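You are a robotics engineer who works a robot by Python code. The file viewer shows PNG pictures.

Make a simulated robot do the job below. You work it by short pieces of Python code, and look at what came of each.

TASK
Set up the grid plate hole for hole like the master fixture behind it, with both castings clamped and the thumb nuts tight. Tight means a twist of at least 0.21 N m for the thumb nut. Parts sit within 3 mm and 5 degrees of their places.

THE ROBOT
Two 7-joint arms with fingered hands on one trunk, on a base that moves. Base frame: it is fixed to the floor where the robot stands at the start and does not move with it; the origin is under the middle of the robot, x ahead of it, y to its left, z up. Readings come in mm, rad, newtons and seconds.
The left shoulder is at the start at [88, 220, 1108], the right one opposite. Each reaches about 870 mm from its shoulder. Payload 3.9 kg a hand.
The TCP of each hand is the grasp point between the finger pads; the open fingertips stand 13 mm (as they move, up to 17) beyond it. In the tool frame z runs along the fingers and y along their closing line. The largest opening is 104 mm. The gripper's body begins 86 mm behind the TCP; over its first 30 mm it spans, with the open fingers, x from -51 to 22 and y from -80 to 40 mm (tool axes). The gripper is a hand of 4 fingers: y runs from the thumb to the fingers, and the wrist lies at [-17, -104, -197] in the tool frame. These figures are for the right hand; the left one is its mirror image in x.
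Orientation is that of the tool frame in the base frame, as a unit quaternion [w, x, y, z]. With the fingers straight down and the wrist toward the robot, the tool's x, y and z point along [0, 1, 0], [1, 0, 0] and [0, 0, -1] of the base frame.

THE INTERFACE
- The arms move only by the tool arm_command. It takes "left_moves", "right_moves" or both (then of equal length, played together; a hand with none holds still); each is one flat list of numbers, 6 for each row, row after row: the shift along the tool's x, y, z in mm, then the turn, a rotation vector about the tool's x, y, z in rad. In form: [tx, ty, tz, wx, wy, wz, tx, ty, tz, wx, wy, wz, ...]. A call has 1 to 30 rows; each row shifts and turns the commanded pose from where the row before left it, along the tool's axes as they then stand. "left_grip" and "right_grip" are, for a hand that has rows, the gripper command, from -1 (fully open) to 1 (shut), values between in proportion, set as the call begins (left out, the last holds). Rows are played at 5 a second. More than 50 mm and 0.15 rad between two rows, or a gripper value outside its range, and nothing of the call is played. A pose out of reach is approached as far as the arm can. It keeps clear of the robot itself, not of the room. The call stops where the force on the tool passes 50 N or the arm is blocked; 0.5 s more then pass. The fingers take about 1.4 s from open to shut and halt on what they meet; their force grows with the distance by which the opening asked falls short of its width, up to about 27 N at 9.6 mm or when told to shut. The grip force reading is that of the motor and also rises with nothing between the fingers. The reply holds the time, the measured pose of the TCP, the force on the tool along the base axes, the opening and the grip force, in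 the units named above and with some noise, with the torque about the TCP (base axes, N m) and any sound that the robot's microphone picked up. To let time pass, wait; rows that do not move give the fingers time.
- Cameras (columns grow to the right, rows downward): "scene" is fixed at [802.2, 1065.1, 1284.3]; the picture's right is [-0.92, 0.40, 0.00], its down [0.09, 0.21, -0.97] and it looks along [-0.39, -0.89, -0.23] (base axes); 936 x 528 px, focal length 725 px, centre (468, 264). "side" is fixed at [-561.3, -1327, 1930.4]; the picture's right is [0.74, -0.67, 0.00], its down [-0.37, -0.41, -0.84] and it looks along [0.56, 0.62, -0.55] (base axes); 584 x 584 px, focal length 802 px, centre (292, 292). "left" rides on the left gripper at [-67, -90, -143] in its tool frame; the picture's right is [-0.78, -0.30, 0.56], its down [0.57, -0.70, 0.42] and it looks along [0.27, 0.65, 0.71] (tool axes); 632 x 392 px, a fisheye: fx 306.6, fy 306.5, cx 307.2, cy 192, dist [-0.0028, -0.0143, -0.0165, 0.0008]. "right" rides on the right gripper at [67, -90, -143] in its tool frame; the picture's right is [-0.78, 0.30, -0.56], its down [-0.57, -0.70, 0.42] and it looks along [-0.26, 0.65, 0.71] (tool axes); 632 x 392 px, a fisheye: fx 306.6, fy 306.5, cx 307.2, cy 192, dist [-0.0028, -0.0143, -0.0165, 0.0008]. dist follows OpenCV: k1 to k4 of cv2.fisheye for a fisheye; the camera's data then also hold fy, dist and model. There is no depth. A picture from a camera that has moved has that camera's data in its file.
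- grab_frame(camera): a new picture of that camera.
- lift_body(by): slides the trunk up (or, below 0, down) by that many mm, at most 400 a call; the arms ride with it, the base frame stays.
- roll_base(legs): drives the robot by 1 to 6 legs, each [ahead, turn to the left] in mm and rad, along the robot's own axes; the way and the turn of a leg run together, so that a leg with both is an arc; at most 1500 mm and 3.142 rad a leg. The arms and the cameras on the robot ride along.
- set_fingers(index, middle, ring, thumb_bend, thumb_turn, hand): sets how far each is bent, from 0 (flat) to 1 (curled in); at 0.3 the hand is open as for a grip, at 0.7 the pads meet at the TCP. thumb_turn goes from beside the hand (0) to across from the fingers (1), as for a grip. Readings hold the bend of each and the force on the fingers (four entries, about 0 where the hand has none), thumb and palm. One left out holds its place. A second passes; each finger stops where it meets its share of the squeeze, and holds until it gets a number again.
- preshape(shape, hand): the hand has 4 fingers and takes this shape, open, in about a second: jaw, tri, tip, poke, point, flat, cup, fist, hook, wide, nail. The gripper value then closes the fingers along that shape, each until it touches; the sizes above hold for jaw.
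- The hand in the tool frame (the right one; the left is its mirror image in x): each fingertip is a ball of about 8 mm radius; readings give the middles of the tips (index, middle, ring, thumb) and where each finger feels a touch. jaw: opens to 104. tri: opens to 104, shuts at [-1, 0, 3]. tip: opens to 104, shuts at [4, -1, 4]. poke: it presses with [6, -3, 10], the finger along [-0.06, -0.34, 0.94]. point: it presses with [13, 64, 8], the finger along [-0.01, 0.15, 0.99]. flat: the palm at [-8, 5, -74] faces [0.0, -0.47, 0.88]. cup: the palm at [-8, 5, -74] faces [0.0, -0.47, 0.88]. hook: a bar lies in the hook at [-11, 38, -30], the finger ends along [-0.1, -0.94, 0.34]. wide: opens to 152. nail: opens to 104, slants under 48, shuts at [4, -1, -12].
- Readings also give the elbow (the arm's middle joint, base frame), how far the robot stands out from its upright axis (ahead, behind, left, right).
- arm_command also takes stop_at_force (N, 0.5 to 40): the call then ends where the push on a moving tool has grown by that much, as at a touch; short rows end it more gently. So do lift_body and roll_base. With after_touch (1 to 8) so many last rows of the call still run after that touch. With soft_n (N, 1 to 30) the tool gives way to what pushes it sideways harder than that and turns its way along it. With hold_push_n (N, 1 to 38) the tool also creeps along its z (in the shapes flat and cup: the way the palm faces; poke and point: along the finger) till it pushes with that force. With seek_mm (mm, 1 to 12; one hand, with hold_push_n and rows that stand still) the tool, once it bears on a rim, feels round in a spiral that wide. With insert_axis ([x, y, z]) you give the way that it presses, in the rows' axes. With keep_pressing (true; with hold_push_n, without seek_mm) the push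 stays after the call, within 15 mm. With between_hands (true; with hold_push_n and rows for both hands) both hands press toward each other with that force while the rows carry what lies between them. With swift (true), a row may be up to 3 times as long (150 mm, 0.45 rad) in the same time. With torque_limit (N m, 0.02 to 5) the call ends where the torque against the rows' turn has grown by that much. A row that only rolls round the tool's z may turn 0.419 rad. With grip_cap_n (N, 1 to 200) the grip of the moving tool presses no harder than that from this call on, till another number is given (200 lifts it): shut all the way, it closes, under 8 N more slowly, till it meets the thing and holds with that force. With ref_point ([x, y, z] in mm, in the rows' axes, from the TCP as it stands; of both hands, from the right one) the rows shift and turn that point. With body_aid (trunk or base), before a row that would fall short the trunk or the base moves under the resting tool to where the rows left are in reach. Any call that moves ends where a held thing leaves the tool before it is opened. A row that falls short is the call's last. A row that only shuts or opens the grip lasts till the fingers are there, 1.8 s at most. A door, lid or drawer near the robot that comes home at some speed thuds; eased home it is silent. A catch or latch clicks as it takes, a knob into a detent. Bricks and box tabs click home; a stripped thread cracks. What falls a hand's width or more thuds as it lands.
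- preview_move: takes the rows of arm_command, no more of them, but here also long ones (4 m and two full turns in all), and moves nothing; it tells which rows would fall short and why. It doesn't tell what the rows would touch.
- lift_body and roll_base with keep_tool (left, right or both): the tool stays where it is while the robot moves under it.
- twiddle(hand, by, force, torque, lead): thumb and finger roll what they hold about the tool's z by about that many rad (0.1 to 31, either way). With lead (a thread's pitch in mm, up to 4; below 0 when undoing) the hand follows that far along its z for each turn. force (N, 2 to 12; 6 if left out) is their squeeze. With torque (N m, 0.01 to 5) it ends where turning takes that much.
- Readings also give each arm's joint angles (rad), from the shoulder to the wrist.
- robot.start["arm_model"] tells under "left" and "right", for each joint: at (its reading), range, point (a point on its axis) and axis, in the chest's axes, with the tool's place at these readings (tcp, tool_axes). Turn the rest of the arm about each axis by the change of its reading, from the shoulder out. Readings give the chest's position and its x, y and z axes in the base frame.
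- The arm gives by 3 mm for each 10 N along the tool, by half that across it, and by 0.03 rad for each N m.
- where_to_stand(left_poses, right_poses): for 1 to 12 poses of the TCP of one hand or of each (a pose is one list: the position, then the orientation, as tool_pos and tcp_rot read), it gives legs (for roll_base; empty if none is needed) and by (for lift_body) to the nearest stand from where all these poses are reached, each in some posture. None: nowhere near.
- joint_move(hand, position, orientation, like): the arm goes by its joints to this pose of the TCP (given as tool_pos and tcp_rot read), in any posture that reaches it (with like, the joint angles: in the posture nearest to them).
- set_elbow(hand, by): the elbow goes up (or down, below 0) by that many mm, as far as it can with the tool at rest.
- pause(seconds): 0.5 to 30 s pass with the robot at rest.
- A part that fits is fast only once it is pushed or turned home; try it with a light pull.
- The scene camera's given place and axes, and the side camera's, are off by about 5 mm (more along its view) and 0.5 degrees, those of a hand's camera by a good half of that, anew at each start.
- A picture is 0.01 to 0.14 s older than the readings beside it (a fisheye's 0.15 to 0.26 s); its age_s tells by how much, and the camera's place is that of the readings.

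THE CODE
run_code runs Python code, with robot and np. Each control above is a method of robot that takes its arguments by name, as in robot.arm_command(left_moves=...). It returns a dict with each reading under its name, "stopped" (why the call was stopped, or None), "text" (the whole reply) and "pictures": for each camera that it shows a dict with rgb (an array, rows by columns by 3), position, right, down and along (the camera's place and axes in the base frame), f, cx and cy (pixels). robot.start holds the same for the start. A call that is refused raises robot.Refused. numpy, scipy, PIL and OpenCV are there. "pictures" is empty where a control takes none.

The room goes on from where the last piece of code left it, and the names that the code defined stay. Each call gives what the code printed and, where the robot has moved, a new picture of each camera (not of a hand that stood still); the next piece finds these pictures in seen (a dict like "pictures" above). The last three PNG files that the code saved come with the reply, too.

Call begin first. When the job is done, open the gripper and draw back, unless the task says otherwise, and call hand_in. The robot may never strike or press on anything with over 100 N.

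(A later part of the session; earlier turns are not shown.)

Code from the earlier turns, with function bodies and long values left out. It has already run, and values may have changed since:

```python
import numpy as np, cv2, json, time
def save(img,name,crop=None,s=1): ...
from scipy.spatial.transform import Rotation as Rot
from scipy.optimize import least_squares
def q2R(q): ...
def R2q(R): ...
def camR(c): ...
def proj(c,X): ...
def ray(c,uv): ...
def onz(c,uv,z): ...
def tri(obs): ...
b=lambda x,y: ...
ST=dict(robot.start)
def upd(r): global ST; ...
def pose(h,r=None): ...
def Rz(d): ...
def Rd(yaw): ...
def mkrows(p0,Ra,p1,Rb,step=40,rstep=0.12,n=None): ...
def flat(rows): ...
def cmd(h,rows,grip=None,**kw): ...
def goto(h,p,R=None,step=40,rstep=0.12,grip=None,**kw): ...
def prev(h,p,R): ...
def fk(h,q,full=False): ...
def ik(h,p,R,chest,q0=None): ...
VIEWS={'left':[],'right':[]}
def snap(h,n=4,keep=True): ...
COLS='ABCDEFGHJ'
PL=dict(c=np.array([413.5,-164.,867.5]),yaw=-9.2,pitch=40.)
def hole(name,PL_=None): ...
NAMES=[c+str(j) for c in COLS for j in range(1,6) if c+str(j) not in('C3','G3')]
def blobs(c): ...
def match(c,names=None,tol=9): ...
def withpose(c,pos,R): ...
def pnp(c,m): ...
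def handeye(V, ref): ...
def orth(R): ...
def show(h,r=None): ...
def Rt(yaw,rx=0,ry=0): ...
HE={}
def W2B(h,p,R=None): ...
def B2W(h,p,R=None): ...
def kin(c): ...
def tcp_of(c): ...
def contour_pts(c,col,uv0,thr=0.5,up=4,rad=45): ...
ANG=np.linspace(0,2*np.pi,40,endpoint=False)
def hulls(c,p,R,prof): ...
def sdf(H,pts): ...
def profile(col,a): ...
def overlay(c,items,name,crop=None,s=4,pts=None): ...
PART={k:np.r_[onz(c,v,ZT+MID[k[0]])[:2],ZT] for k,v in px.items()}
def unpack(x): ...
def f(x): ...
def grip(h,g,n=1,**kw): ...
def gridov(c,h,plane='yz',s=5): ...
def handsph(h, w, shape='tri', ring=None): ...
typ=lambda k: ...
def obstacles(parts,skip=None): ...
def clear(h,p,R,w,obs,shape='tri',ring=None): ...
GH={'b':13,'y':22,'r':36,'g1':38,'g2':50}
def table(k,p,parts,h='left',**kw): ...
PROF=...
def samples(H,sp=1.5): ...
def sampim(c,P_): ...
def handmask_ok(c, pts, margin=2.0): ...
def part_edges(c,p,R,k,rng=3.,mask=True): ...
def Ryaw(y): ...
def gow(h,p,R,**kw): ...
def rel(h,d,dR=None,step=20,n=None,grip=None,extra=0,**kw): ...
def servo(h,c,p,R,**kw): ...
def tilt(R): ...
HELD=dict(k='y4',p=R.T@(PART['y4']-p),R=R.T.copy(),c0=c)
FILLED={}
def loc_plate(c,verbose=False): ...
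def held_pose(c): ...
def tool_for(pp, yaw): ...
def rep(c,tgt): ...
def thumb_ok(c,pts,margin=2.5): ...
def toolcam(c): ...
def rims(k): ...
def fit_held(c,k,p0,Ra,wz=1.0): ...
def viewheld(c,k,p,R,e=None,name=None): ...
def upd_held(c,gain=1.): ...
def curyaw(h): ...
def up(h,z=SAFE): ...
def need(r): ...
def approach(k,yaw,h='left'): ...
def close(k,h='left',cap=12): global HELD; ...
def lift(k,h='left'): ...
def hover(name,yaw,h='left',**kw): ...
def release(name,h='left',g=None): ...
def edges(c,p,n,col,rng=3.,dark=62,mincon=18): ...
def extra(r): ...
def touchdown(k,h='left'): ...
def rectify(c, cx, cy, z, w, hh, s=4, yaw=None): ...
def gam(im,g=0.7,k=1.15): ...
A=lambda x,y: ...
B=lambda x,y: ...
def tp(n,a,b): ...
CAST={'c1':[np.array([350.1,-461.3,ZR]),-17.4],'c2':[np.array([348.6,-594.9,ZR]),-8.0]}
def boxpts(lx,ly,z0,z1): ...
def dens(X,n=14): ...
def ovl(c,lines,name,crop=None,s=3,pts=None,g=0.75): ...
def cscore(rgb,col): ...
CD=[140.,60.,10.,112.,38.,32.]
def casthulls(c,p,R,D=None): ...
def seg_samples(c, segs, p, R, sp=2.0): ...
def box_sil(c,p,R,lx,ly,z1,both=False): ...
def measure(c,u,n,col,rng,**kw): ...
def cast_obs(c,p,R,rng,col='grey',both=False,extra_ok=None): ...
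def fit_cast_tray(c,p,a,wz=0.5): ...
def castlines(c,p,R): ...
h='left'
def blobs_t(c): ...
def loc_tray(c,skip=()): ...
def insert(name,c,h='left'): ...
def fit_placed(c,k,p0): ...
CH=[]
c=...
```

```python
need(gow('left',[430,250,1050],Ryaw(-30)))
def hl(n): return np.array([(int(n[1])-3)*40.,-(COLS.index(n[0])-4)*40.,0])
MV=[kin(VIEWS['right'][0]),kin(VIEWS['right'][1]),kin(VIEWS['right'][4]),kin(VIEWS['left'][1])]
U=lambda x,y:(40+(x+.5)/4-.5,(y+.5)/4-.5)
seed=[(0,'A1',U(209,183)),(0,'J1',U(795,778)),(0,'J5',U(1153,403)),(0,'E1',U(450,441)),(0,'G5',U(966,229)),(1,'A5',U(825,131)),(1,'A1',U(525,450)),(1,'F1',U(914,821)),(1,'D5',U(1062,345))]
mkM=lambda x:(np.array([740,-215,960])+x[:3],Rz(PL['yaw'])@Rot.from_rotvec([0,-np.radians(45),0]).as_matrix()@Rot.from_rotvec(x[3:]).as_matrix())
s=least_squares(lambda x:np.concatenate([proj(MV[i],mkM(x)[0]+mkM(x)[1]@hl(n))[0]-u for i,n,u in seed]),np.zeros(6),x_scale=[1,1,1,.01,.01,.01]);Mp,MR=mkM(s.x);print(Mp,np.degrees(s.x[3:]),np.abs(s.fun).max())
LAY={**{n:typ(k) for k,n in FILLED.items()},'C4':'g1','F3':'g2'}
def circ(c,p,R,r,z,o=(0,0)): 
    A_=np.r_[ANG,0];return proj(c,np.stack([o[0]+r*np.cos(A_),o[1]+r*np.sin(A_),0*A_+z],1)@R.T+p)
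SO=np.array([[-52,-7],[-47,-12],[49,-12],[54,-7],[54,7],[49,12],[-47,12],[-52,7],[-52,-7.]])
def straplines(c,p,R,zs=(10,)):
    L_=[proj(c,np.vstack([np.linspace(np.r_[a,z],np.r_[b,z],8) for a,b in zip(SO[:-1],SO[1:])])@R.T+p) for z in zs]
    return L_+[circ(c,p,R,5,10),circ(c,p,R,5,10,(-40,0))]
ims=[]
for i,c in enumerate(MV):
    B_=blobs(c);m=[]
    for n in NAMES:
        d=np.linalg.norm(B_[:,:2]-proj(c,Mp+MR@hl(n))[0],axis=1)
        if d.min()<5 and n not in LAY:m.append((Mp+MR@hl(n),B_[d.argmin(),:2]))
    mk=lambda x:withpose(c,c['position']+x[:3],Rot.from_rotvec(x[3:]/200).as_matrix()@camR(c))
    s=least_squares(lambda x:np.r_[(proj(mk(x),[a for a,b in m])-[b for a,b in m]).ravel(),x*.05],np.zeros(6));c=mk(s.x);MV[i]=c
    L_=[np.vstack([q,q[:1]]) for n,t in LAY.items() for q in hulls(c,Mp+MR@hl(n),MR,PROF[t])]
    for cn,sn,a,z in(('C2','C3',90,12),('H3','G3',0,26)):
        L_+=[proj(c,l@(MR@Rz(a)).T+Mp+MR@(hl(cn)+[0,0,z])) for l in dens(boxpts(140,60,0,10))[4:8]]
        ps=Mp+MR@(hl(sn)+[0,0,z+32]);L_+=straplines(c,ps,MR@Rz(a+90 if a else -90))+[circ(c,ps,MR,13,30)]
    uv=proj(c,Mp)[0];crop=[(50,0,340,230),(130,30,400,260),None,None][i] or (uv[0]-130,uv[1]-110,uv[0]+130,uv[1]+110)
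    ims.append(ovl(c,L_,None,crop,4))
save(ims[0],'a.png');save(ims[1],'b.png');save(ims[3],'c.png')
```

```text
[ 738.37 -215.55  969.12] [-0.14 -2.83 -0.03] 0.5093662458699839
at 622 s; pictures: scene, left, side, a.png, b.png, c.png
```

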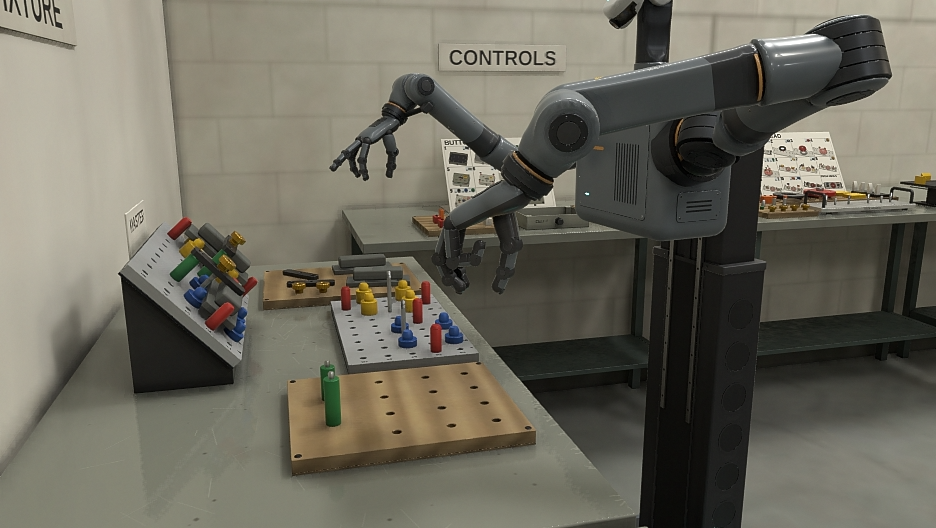

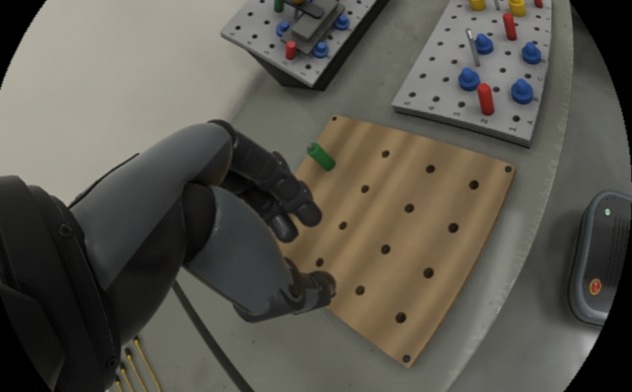

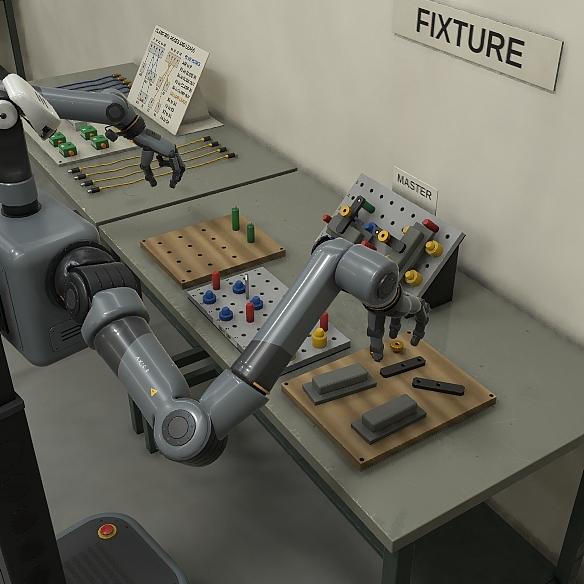

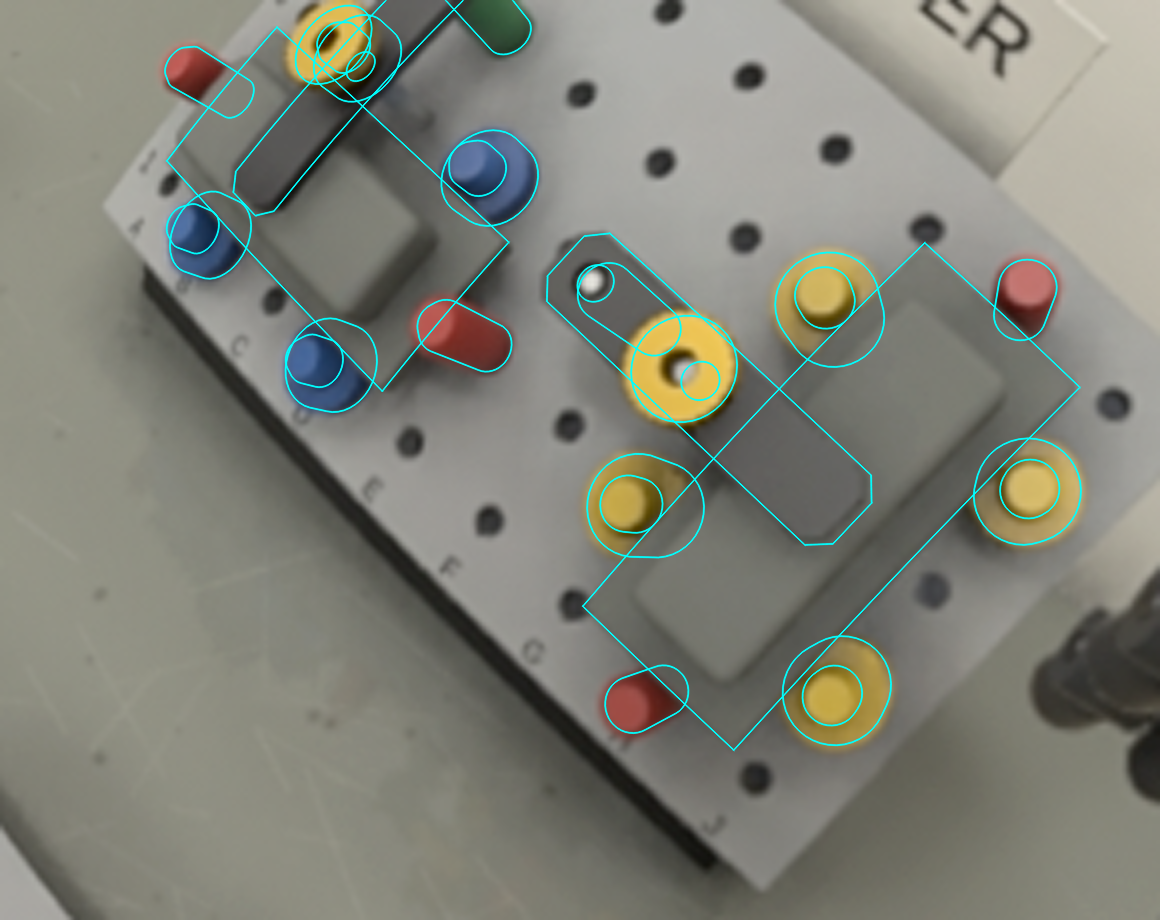

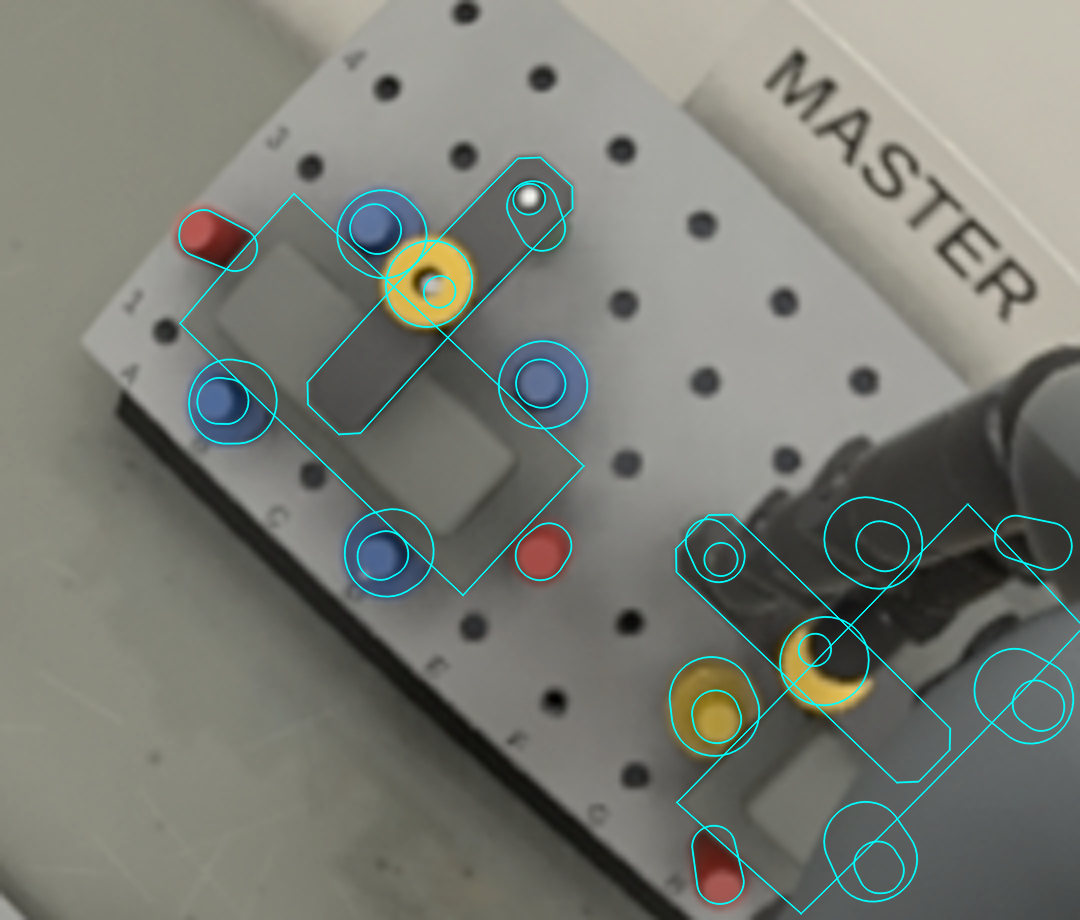

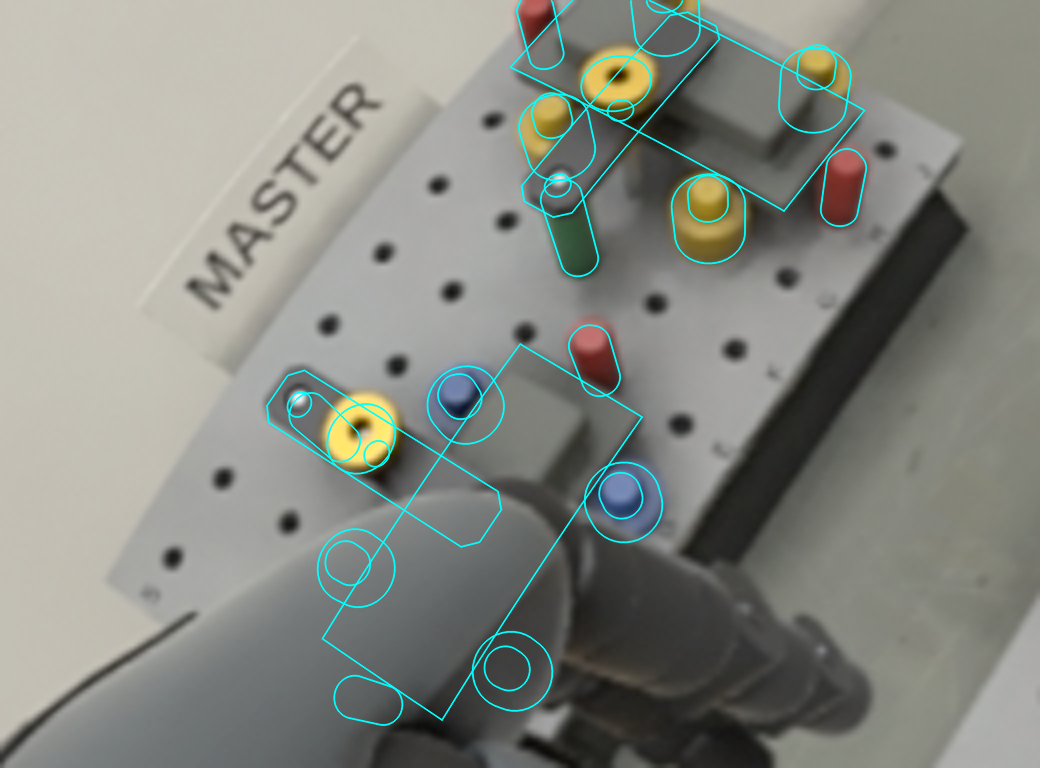

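```python
h='right'
def handmask_ok(c,pts,margin=2.):
    h=c['h'];tp=c['tips'];w=(tp[0,1]-tp[3,1])/2;sh=ST[h+'_shape'];S_=handsph(h,w,sh if sh in('tip','tri','jaw') else 'tip' if sh=='nail' else 'jaw')
    cc=withpose(c,HE[h][0],HE[h][1]);uv=proj(cc,S_[:,:3]);r=306*S_[:,3]/np.linalg.norm(S_[:,:3]-HE[h][0],axis=1)
    return (np.linalg.norm(pts[:,None]-uv[None],axis=2)-r).min(1)>margin
def measure2(c,u,n,rng,pol=0,hw=1.5,mincon=8):
    # narrow luminance+colour edge; pol=+1: inside brighter
    m=int(hw*4);ts=np.arange(-rng-hw-.5,rng+hw+.51,0.25);t_=np.stack([-n[:,1],n[:,0]],1)
    I=np.mean([sampim(c,(u+o*t_)[:,None,:]+ts[None,:,None]*n[:,None,:]) for o in(-1.5,0,1.5)],0);idx=[];E=[]
    for i in range(len(u)):
        if not(8<u[i,0]<612 and 4<u[i,1]<387):continue
        L_=I[i];D_=L_[:-m]-L_[m:];g=D_.sum(1)*pol/1.73 if pol else np.linalg.norm(D_,axis=1)
        k=int(np.argmax(g[2:-2]))+2
        if g[k]<mincon*0.6 or k in(2,len(g)-3):continue
        w=np.clip(g[k-2:k+3]-g[k]*.8,0,None);kk=k+(w*np.arange(-2,3)).sum()/w.sum()
        idx.append(i);E.append(u[i]+n[i]*(ts[0]+0.25*(kk+m/2)))
    return np.array(idx,int),np.array(E).reshape(-1,2)
def top_segs(lx,ly,z):
    S_=[]
    for ax,sg in((0,1),(0,-1),(1,1),(1,-1)):
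        hl_=(lx/2,ly/2);o=np.zeros(3);o[ax]=sg;a=o*hl_[ax];a[1-ax]=-hl_[1-ax];a[2]=z;b=a.copy();b[1-ax]*=-1;S_.append((a,b,o))
    return S_
def cast_obs(c,p,R,rng,hand=True):
    e=R.T@(c['position']-p);O=[]
    for sg in top_segs(CD[0],CD[1],CD[2]):
        vis=(e-sg[0])@sg[2]>25
        u,n,X=seg_samples(c,[sg],p,R,1.5);ok=sdf(casthulls(c,p,R)[1:],u)>3
        if hand: ok&=handmask_ok(c,u,4)
        if ok.sum()==0:continue
        u,n,X=u[ok],n[ok],X[ok];i,E=measure2(c,u,n,rng,1 if vis else 0);O.append((X[i],n[i],E))
    return [np.vstack([o[j] for o in O]) for j in range(3)]
def fit_cast(c,p,R,w=(.02,.02,1,3,3,.02),rngs=(5,3,2)):
    x=np.zeros(6);mk=lambda x:(p+R@x[:3],R@Rot.from_rotvec(np.radians(x[3:])).as_matrix())
    for rng in rngs:
        X,n,E=cast_obs(c,*mk(x),rng)
        def f(x):
            p_,R_=mk(x);return np.r_[((proj(c,X@R_.T+p_)-E)*n).sum(1)*0.3,x*w]
        s=least_squares(f,x,loss='cauchy',f_scale=.15);x=s.x
    return (*mk(x),x,E)
yawof=lambda R:np.degrees(np.arctan2(R[1,0],R[0,0]))
def grab_cast(k):
    global HELD
    p,a=CAST[k];Rg=Rd(a+90)
    upd(robot.preshape(shape='jaw',hand=h));need(gow(h,p+[0,0,150],Rg,grip=-0.15));need(gow(h,p+Rg@[10,0,0]+[0,0,65],Rg,step=20));c=kin(snap(h))
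    p,R,x,E=fit_cast(c,p,Rz(a),rngs=(8,4,2));a=yawof(R);Rg=Rd(a+90);print('casting',p,a,x)
    servo(h,c,p+Rg@[10.5,0,0]+[0,0,52],Rg);need(rel(h,[0,0,-26],step=5,stop_at_force=4))
    grip(h,1,n=4,grip_cap_n=200)
    for i in range(3): upd(robot.set_fingers(hand=h,middle=0.0))
    c=kin(snap(h));p,R,x,E=fit_cast(c,p,Rz(a));tp_,tR=tcp_of(c)
    HELD=dict(k=k,p=tR.T@(p-tp_),R=tR.T@R,c0=c);print('held',HELD['p'],yawof(R),x,ST['right_mean force'],ST['right_fingertips'],ST['right_finger forces'])
    HELD['p0'],HELD['R0']=HELD['p'].copy(),HELD['R'].copy()
    return ovl(c,castlines(c,p,R),None,(160,140,400,360),3,E)
def upd_cast(c):
    cc=toolcam(c);p,R,x,E=fit_cast(cc,HELD['p0'],HELD['R0'],w=(.05,.05,.7,.5,.5,.05),rngs=(3,2));HELD['p'],HELD['R'],HELD['e']=p,R,E;return x
CAST['c1']=[np.array([351.3,-456.5,867.5]),-17.1]
im1=grab_cast('c1')
need(rel(h,[0,0,12],step=3));need(rel(h,[0,0,30],step=10));c=snap(h);print(upd_cast(c),ST['right_mean force'])
save(np.hstack([im1,ovl(toolcam(c),castlines(toolcam(c),HELD['p'],HELD['R']),None,(160,140,400,360),3,HELD['e'])]),'a.png')
```

```text
casting [ 351.18 -458.65  868.09] -17.10936965638257 [ 0.52 -2.1   0.59  0.    0.   -0.01]
held [-9.37  0.83 24.26] -17.37698478527346 [ 0.35  1.72  0.68  0.01  0.01 -0.27] [-0.97, -1.37, 0.57] [[8.6, 24.3, 4.4], [-11.2, 104.6, -19.2], [-31.5, 23.8, 1.0], [0.1, -24.2, 3.2]] [17.1, 0.1, 5.5, 0.0, 24.9, 0.0]
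[-0.71  0.18 -0.   -0.24 -0.74 -0.17] [0.07, -0.09, -5.53]
at 638 s; pictures: scene, right, side, a.png
```

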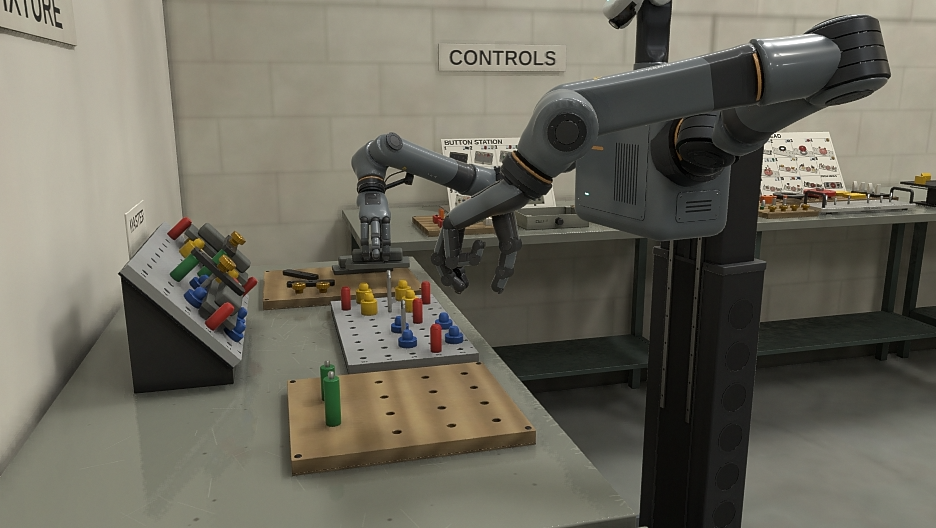

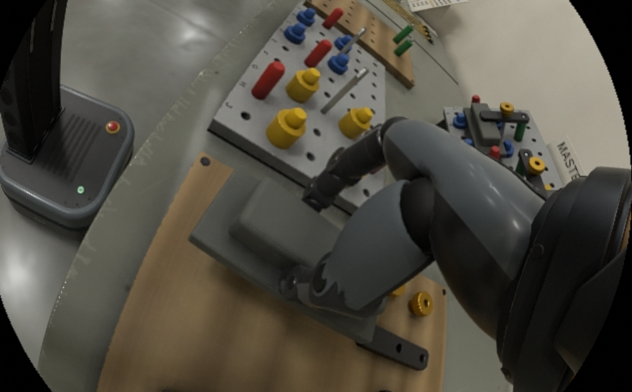

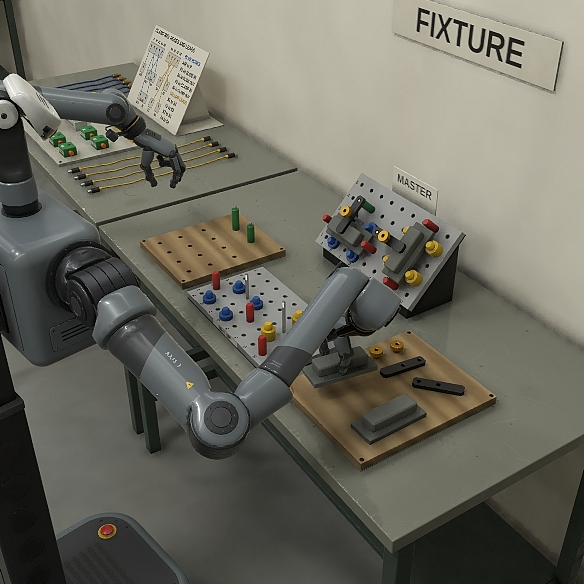

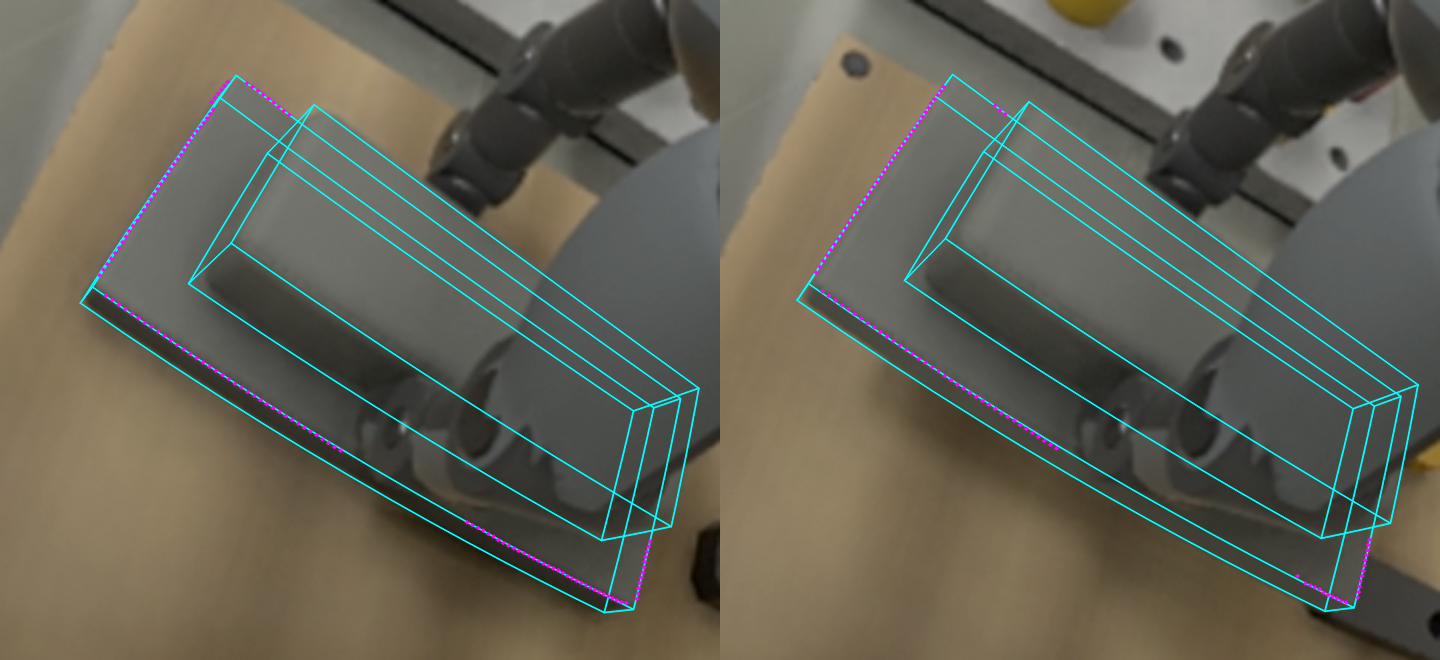

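```python
def tool_for_R(pp,Rp):
    R=Rp@HELD['R'].T;return pp-R@HELD['p'],R
def repc(c,T,RT):
    p,R=held_pose(c);d=Rz(-PL['yaw'])@(p-T);rv=np.degrees(Rot.from_matrix(RT.T@R).as_rotvec())
    print('  holes',len(c['m']),'rms %.2f'%c['err'],'off',d,'rot',rv,'F',ST[c['h']+'_mean force']);return d,rv
T=hole('H3')+[0,0,26];RT=Rz(PL['yaw'])
up(h,868+110+25);need(gow(h,*tool_for_R(T+[0,0,85],RT),step=25));c=loc_plate(snap(h));print(upd_cast(c));repc(c,T,RT);show(h)
need(servo(h,c,*tool_for_R(T+[0,0,68],RT),step=8));c=loc_plate(snap(h));print(upd_cast(c));d,rv=repc(c,T,RT);assert np.hypot(*d[:2])<3
need(servo(h,c,*tool_for_R(T+[0,0,25],RT),step=5,stop_at_force=4));c=loc_plate(snap(h));print(upd_cast(c));d,rv=repc(c,T,RT)
ovl(c,castlines(c,*held_pose(c))+[np.vstack([q,q[:1]]) for k in FILLED for q in hulls(c,PART[k],np.eye(3),PROF[typ(k)])],'a.png',(110,100,420,370),4,HELD['e']);
```

```text
[-0.76 -0.27  0.03 -0.79 -0.08 -0.38]
  holes 12 rms 0.19 off [-0.23 -1.6  83.18] rot [-0.57  0.32 -0.44] F [-0.39, 0.02, -5.53]
right t 642.1 p [ 380.  -283.4 1003.7] yaw 81.85 z [-0.007, 0.011] F [-0.2, 0.7, -3.8] M [0.01, 0.04, -0.02] gap 34.1 gf 22.0 J [ 0.45  0.99 -0.14  2.04  1.67 -1.56 -0.63] elb [86.0, -523.0, 1069.0]
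[-0.78 -0.38  0.06 -0.91 -0.03 -0.45]
  holes 11 rms 0.15 off [-0.44 -0.31 69.13] rot [-0.44  0.08 -0.04] F [0.1, 0.18, -5.29]
[-0.93 -0.16 -0.34 -0.02 -1.53 -1.5 ]
  holes 8 rms 0.18 off [ 0.06  0.08 23.66] rot [ 0.96 -1.38 -1.09] F [0.24, 0.41, -5.26]
at 647 s; pictures: scene, right, side, a.png
```

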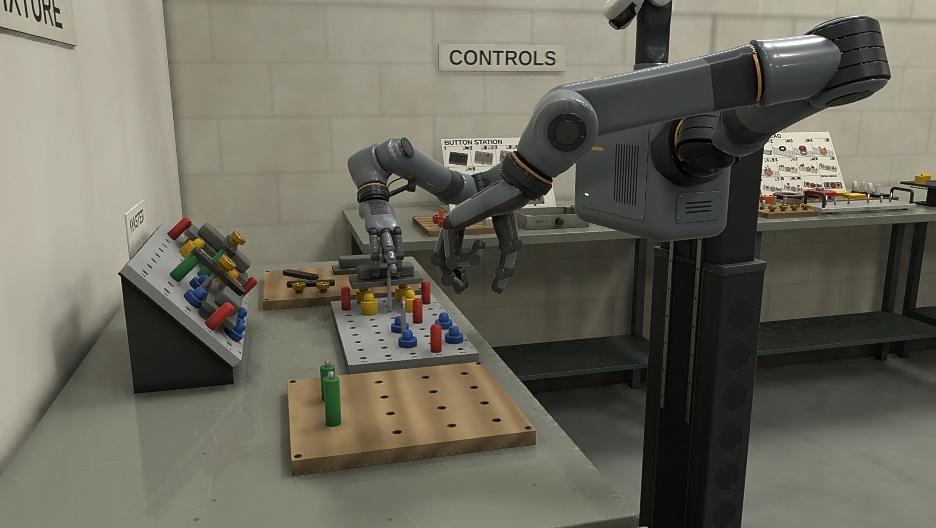

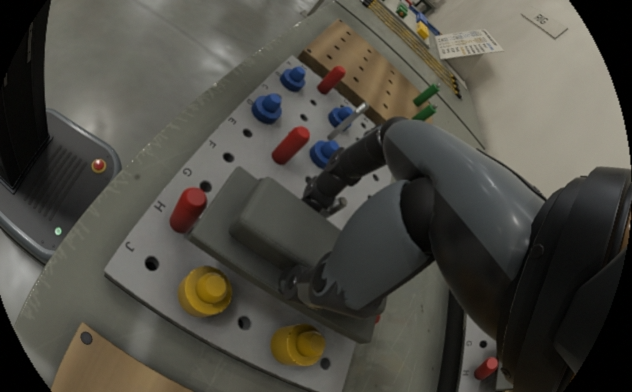

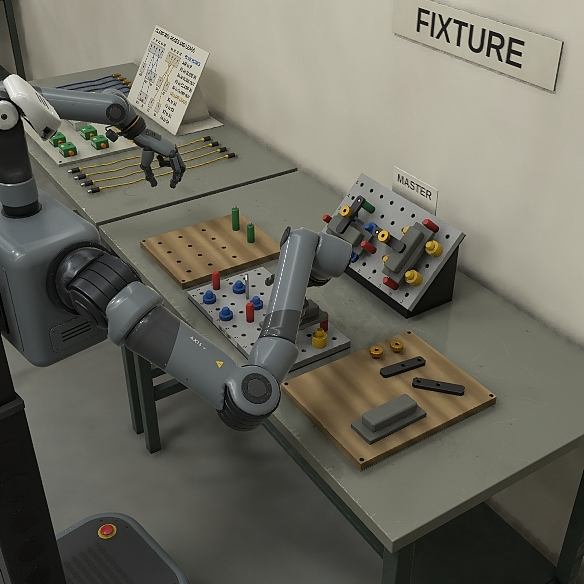

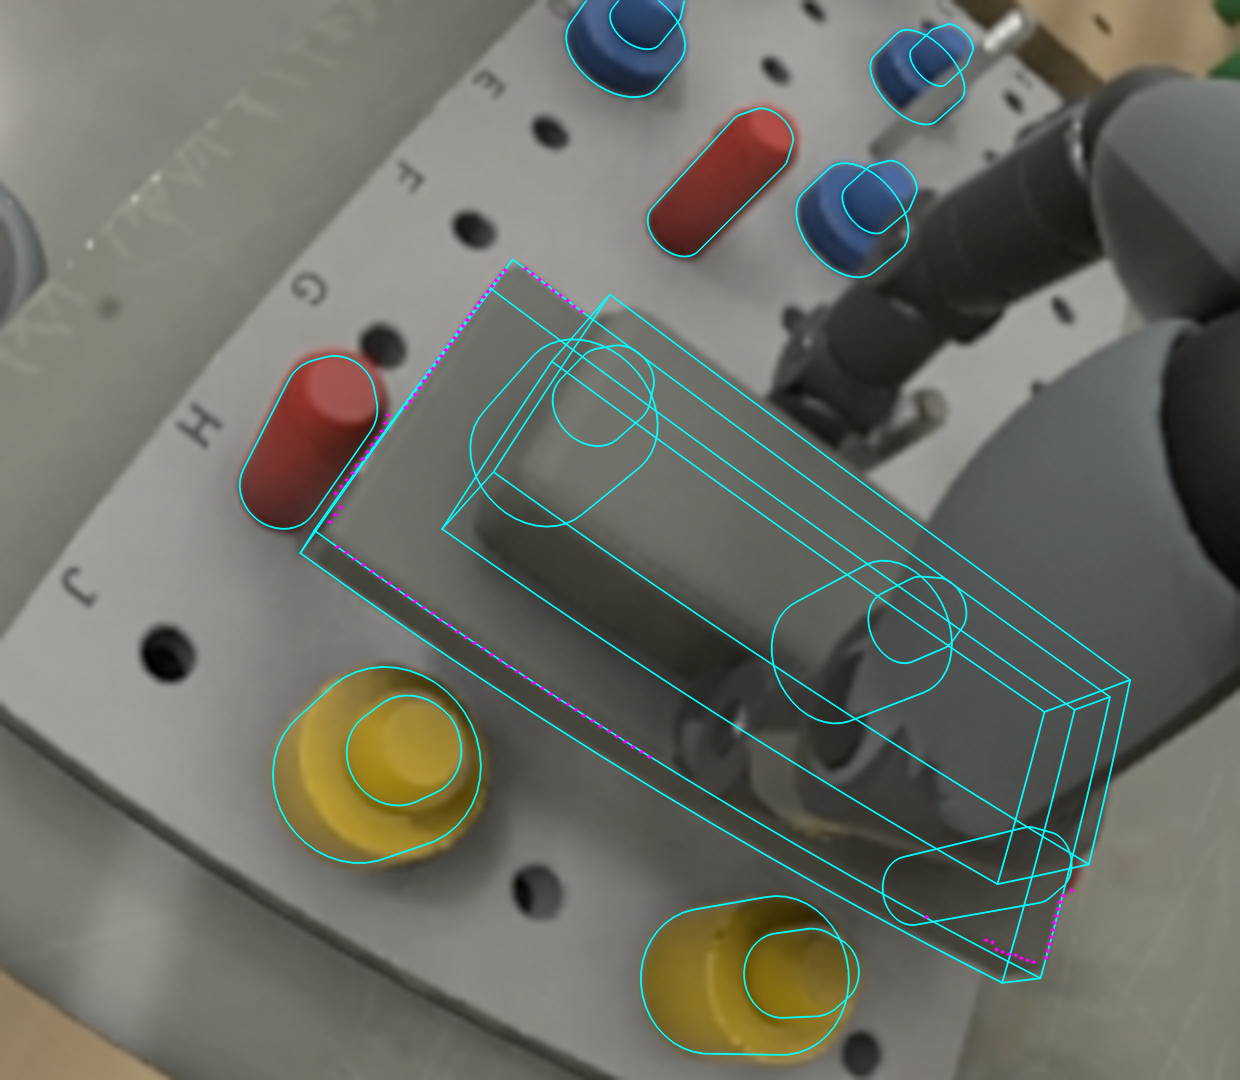

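```python
upd_cast(VIEWS['right'][-2]);d,rv=repc(c,T,RT)
need(servo(h,c,*tool_for_R(T+[0,0,21],RT),step=3,stop_at_force=4));c=loc_plate(snap(h));d,rv=repc(c,T,RT)
r=rel(h,[0,0,-d[2]-4],step=1.5,stop_at_force=5);c=loc_plate(snap(h));d,rv=repc(c,T,RT);show(h);print(ST['right_finger forces'])
```

```text
holes 8 rms 0.18 off [ 0.21 -0.15 24.06] rot [ 0.07  0.11 -0.02] F [0.24, 0.41, -5.26]
  holes 8 rms 0.13 off [ 0.52 -0.25 21.6 ] rot [0.09 0.17 0.  ] F [0.25, 0.02, -5.62]
STOPPED: stopped in row 18 (right hand): the force on the tool changed by as much as was asked; the commanded pose now lies on the row's line, as far along as the tool got
  holes 7 rms 0.09 off [1.2  0.32 0.77] rot [0.16 0.14 0.  ] F [0.02, -0.23, -4.62]
right t 652.8 p [ 383.2 -281.9  920.1] yaw 82.32 z [-0.001, 0.022] F [-0.5, -0.1, -4.4] M [-0.01, 0.03, -0.01] gap 34.1 gf 22.6 J [ 0.33  0.94 -0.23  2.    1.55 -1.45 -0.77] elb [61.0, -520.0, 1040.0]
[16.5, 0.0, 5.8, 0.0, 22.5, 0.0]
at 653 s; pictures: scene, right, side
```

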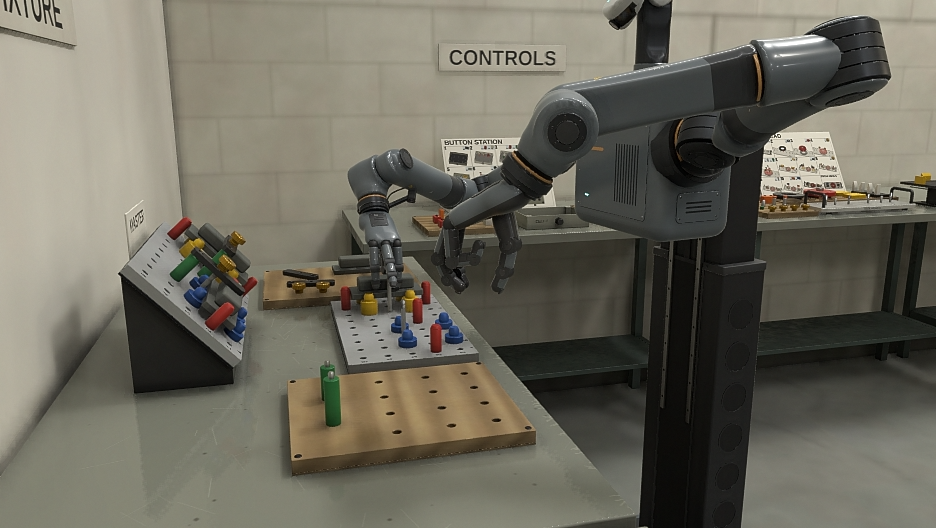

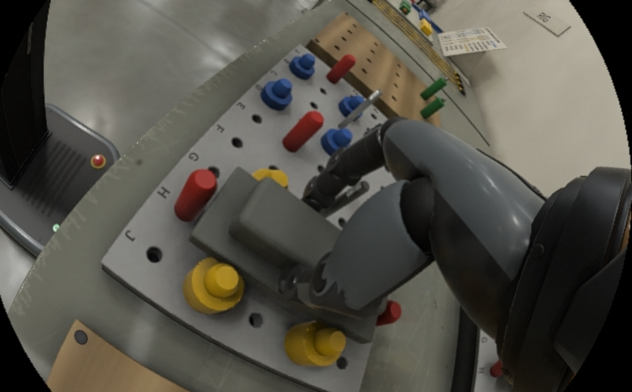

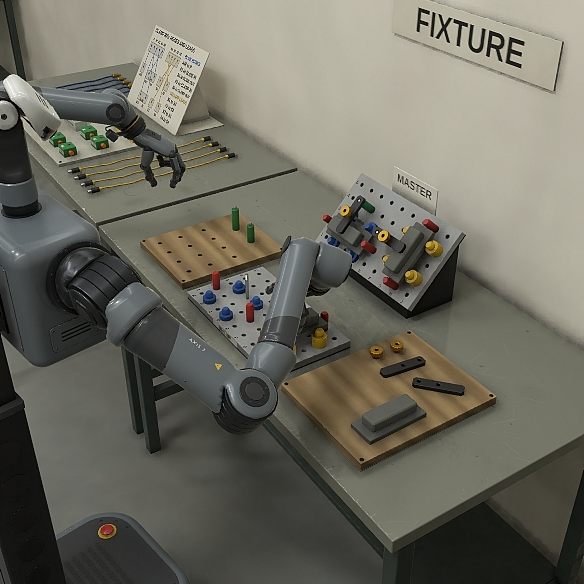

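```python
def cast_release():
    r=rel(h,[0,0,-3],step=0.7,stop_at_force=5);show(h)
    r=upd(robot.set_fingers(hand=h,index=0.52,ring=0.52,thumb_bend=0.54));print(r['right_fingertips'],r['right_finger forces'])
    need(rel(h,[0,0,55],step=6,stop_at_force=4));need(rel(h,[0,0,50],step=20))
rel(h,-Rz(PL['yaw'])@[d[0]*.7,d[1]*.7,0]);cast_release()
need(gow(h,hole('H3')+[-20,-110,150],Ryaw(20)));c=loc_plate(snap(h));print(len(c['m']),c['err'])
p,R,x,E=fit_cast(c,T,RT,w=(.02,.02,1,1,1,.02),rngs=(3,2));print(x)
ovl(c,castlines(c,p,R),'a.png',(60,90,300,330),5,E);
```

```text
STOPPED: stopped in row 5 (right hand): the force on the tool changed by as much as was asked; the commanded pose now lies on the row's line, as far along as the tool got
right t 654.7 p [ 379.7 -281.8  921.5] yaw 82.20 z [-0.0, 0.022] F [-0.1, -1.1, -4.5] M [-0.02, 0.01, 0.0] gap 34.1 gf 22.5 J [ 0.33  0.94 -0.23  2.    1.55 -1.45 -0.76] elb [62.0, -520.0, 1039.0]
[[10.6, 32.9, 3.8], [-11.2, 104.6, -19.2], [-32.3, 31.2, 1.0], [-4.6, -29.8, 3.4]] [0.1, 0.1, 0.0, 0.0, 0.1, 0.0]
21 0.0946148225846025
[ 1.45  1.07 -0.01 -1.08 -0.11  0.69]
at 663 s; pictures: scene, right, side, a.png
```

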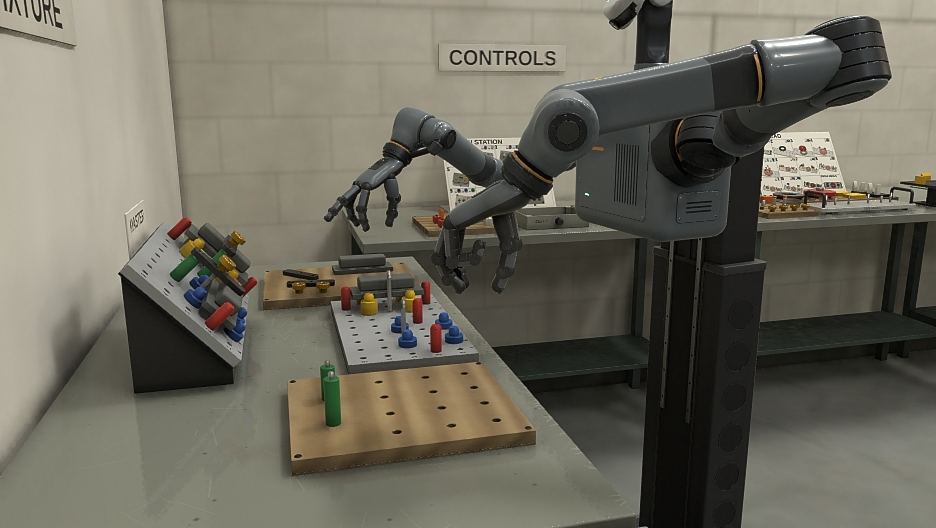

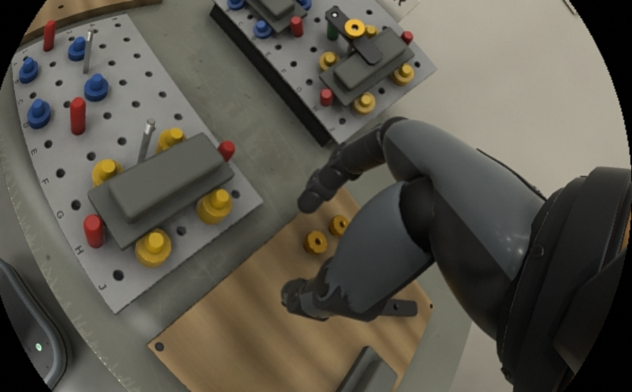

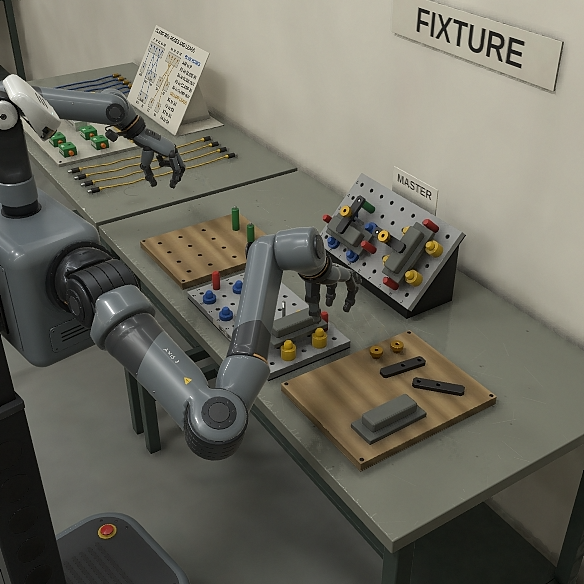

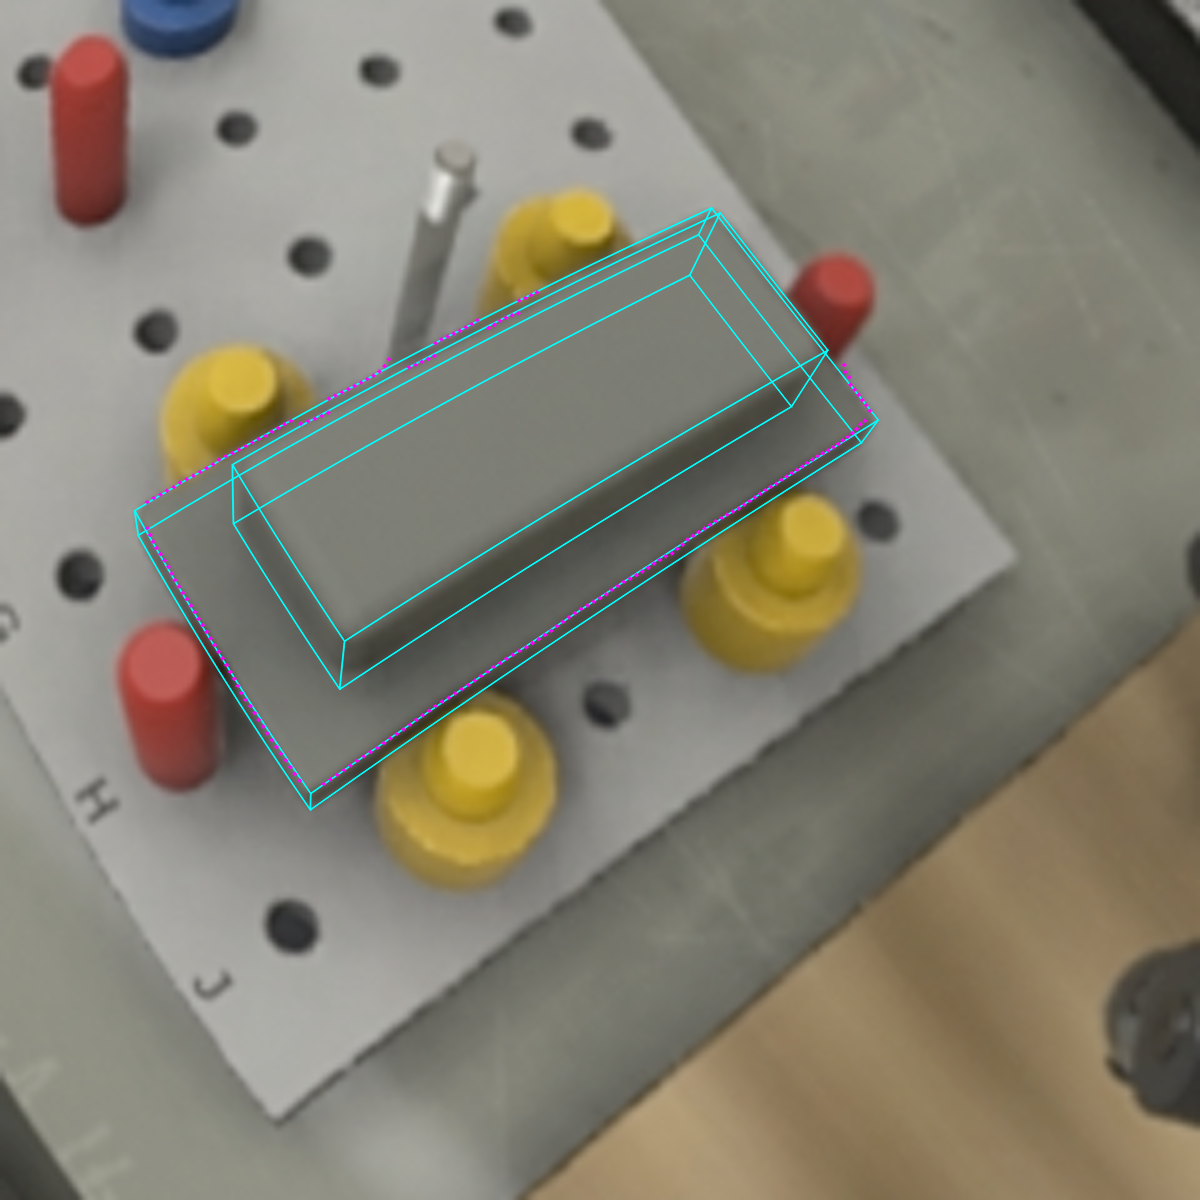

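```python
CV=[c]
CAST['c2']=[np.array([348.0,-593.5,867.8]),-7.8]
im1=grab_cast('c2')
need(rel(h,[0,0,12],step=3));need(rel(h,[0,0,30],step=10));c=snap(h);print(upd_cast(c),ST['right_mean force']);show(h)
save(np.hstack([im1,ovl(toolcam(c),castlines(toolcam(c),HELD['p'],HELD['R']),None,(160,140,400,360),3,HELD['e'])]),'a.png')
T=hole('C2')+[0,0,12];RT=Rz(PL['yaw']-90)
print(prev(h,*W2B(h,*tool_for_R(T+[0,0,100],RT))))
```

```text
casting [ 347.48 -592.71  867.8 ] -8.021643657221235 [-0.63  0.72  0.   -0.   -0.01 -0.22]
held [-11.48  -0.05  24.51] -8.696956322404649 [ 0.72 -0.16  1.17 -0.01 -0.45 -0.68] [0.16, -1.63, 0.18] [[9.0, 24.3, 3.8], [-10.3, 106.1, -20.4], [-31.7, 24.8, -0.3], [-0.6, -24.4, 2.9]] [17.0, 0.0, 5.3, 0.1, 24.0, 0.0]
[-0.06  1.19 -1.28 -1.08 -0.07 -0.27] [-0.36, -0.32, -5.28]
right t 679.3 p [ 339.3 -593.1  938. ] yaw 82.89 z [-0.006, 0.004] F [-0.1, 0.0, -5.8] M [0.03, 0.04, -0.04] gap 33.6 gf 22.8 J [ 0.19  1.3   0.04  1.38  1.93 -1.72 -1.48] elb [13.0, -576.0, 1124.0]
every row is in reach
right fingertips at the last pose, as now bent (base frame): [[405.0, -62.0, 1005.0], [482.0, -93.0, 1031.0], [399.0, -103.0, 1007.0], [356.0, -64.0, 1004.0]]
at 679 s; pictures: scene, right, side, a.png
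```

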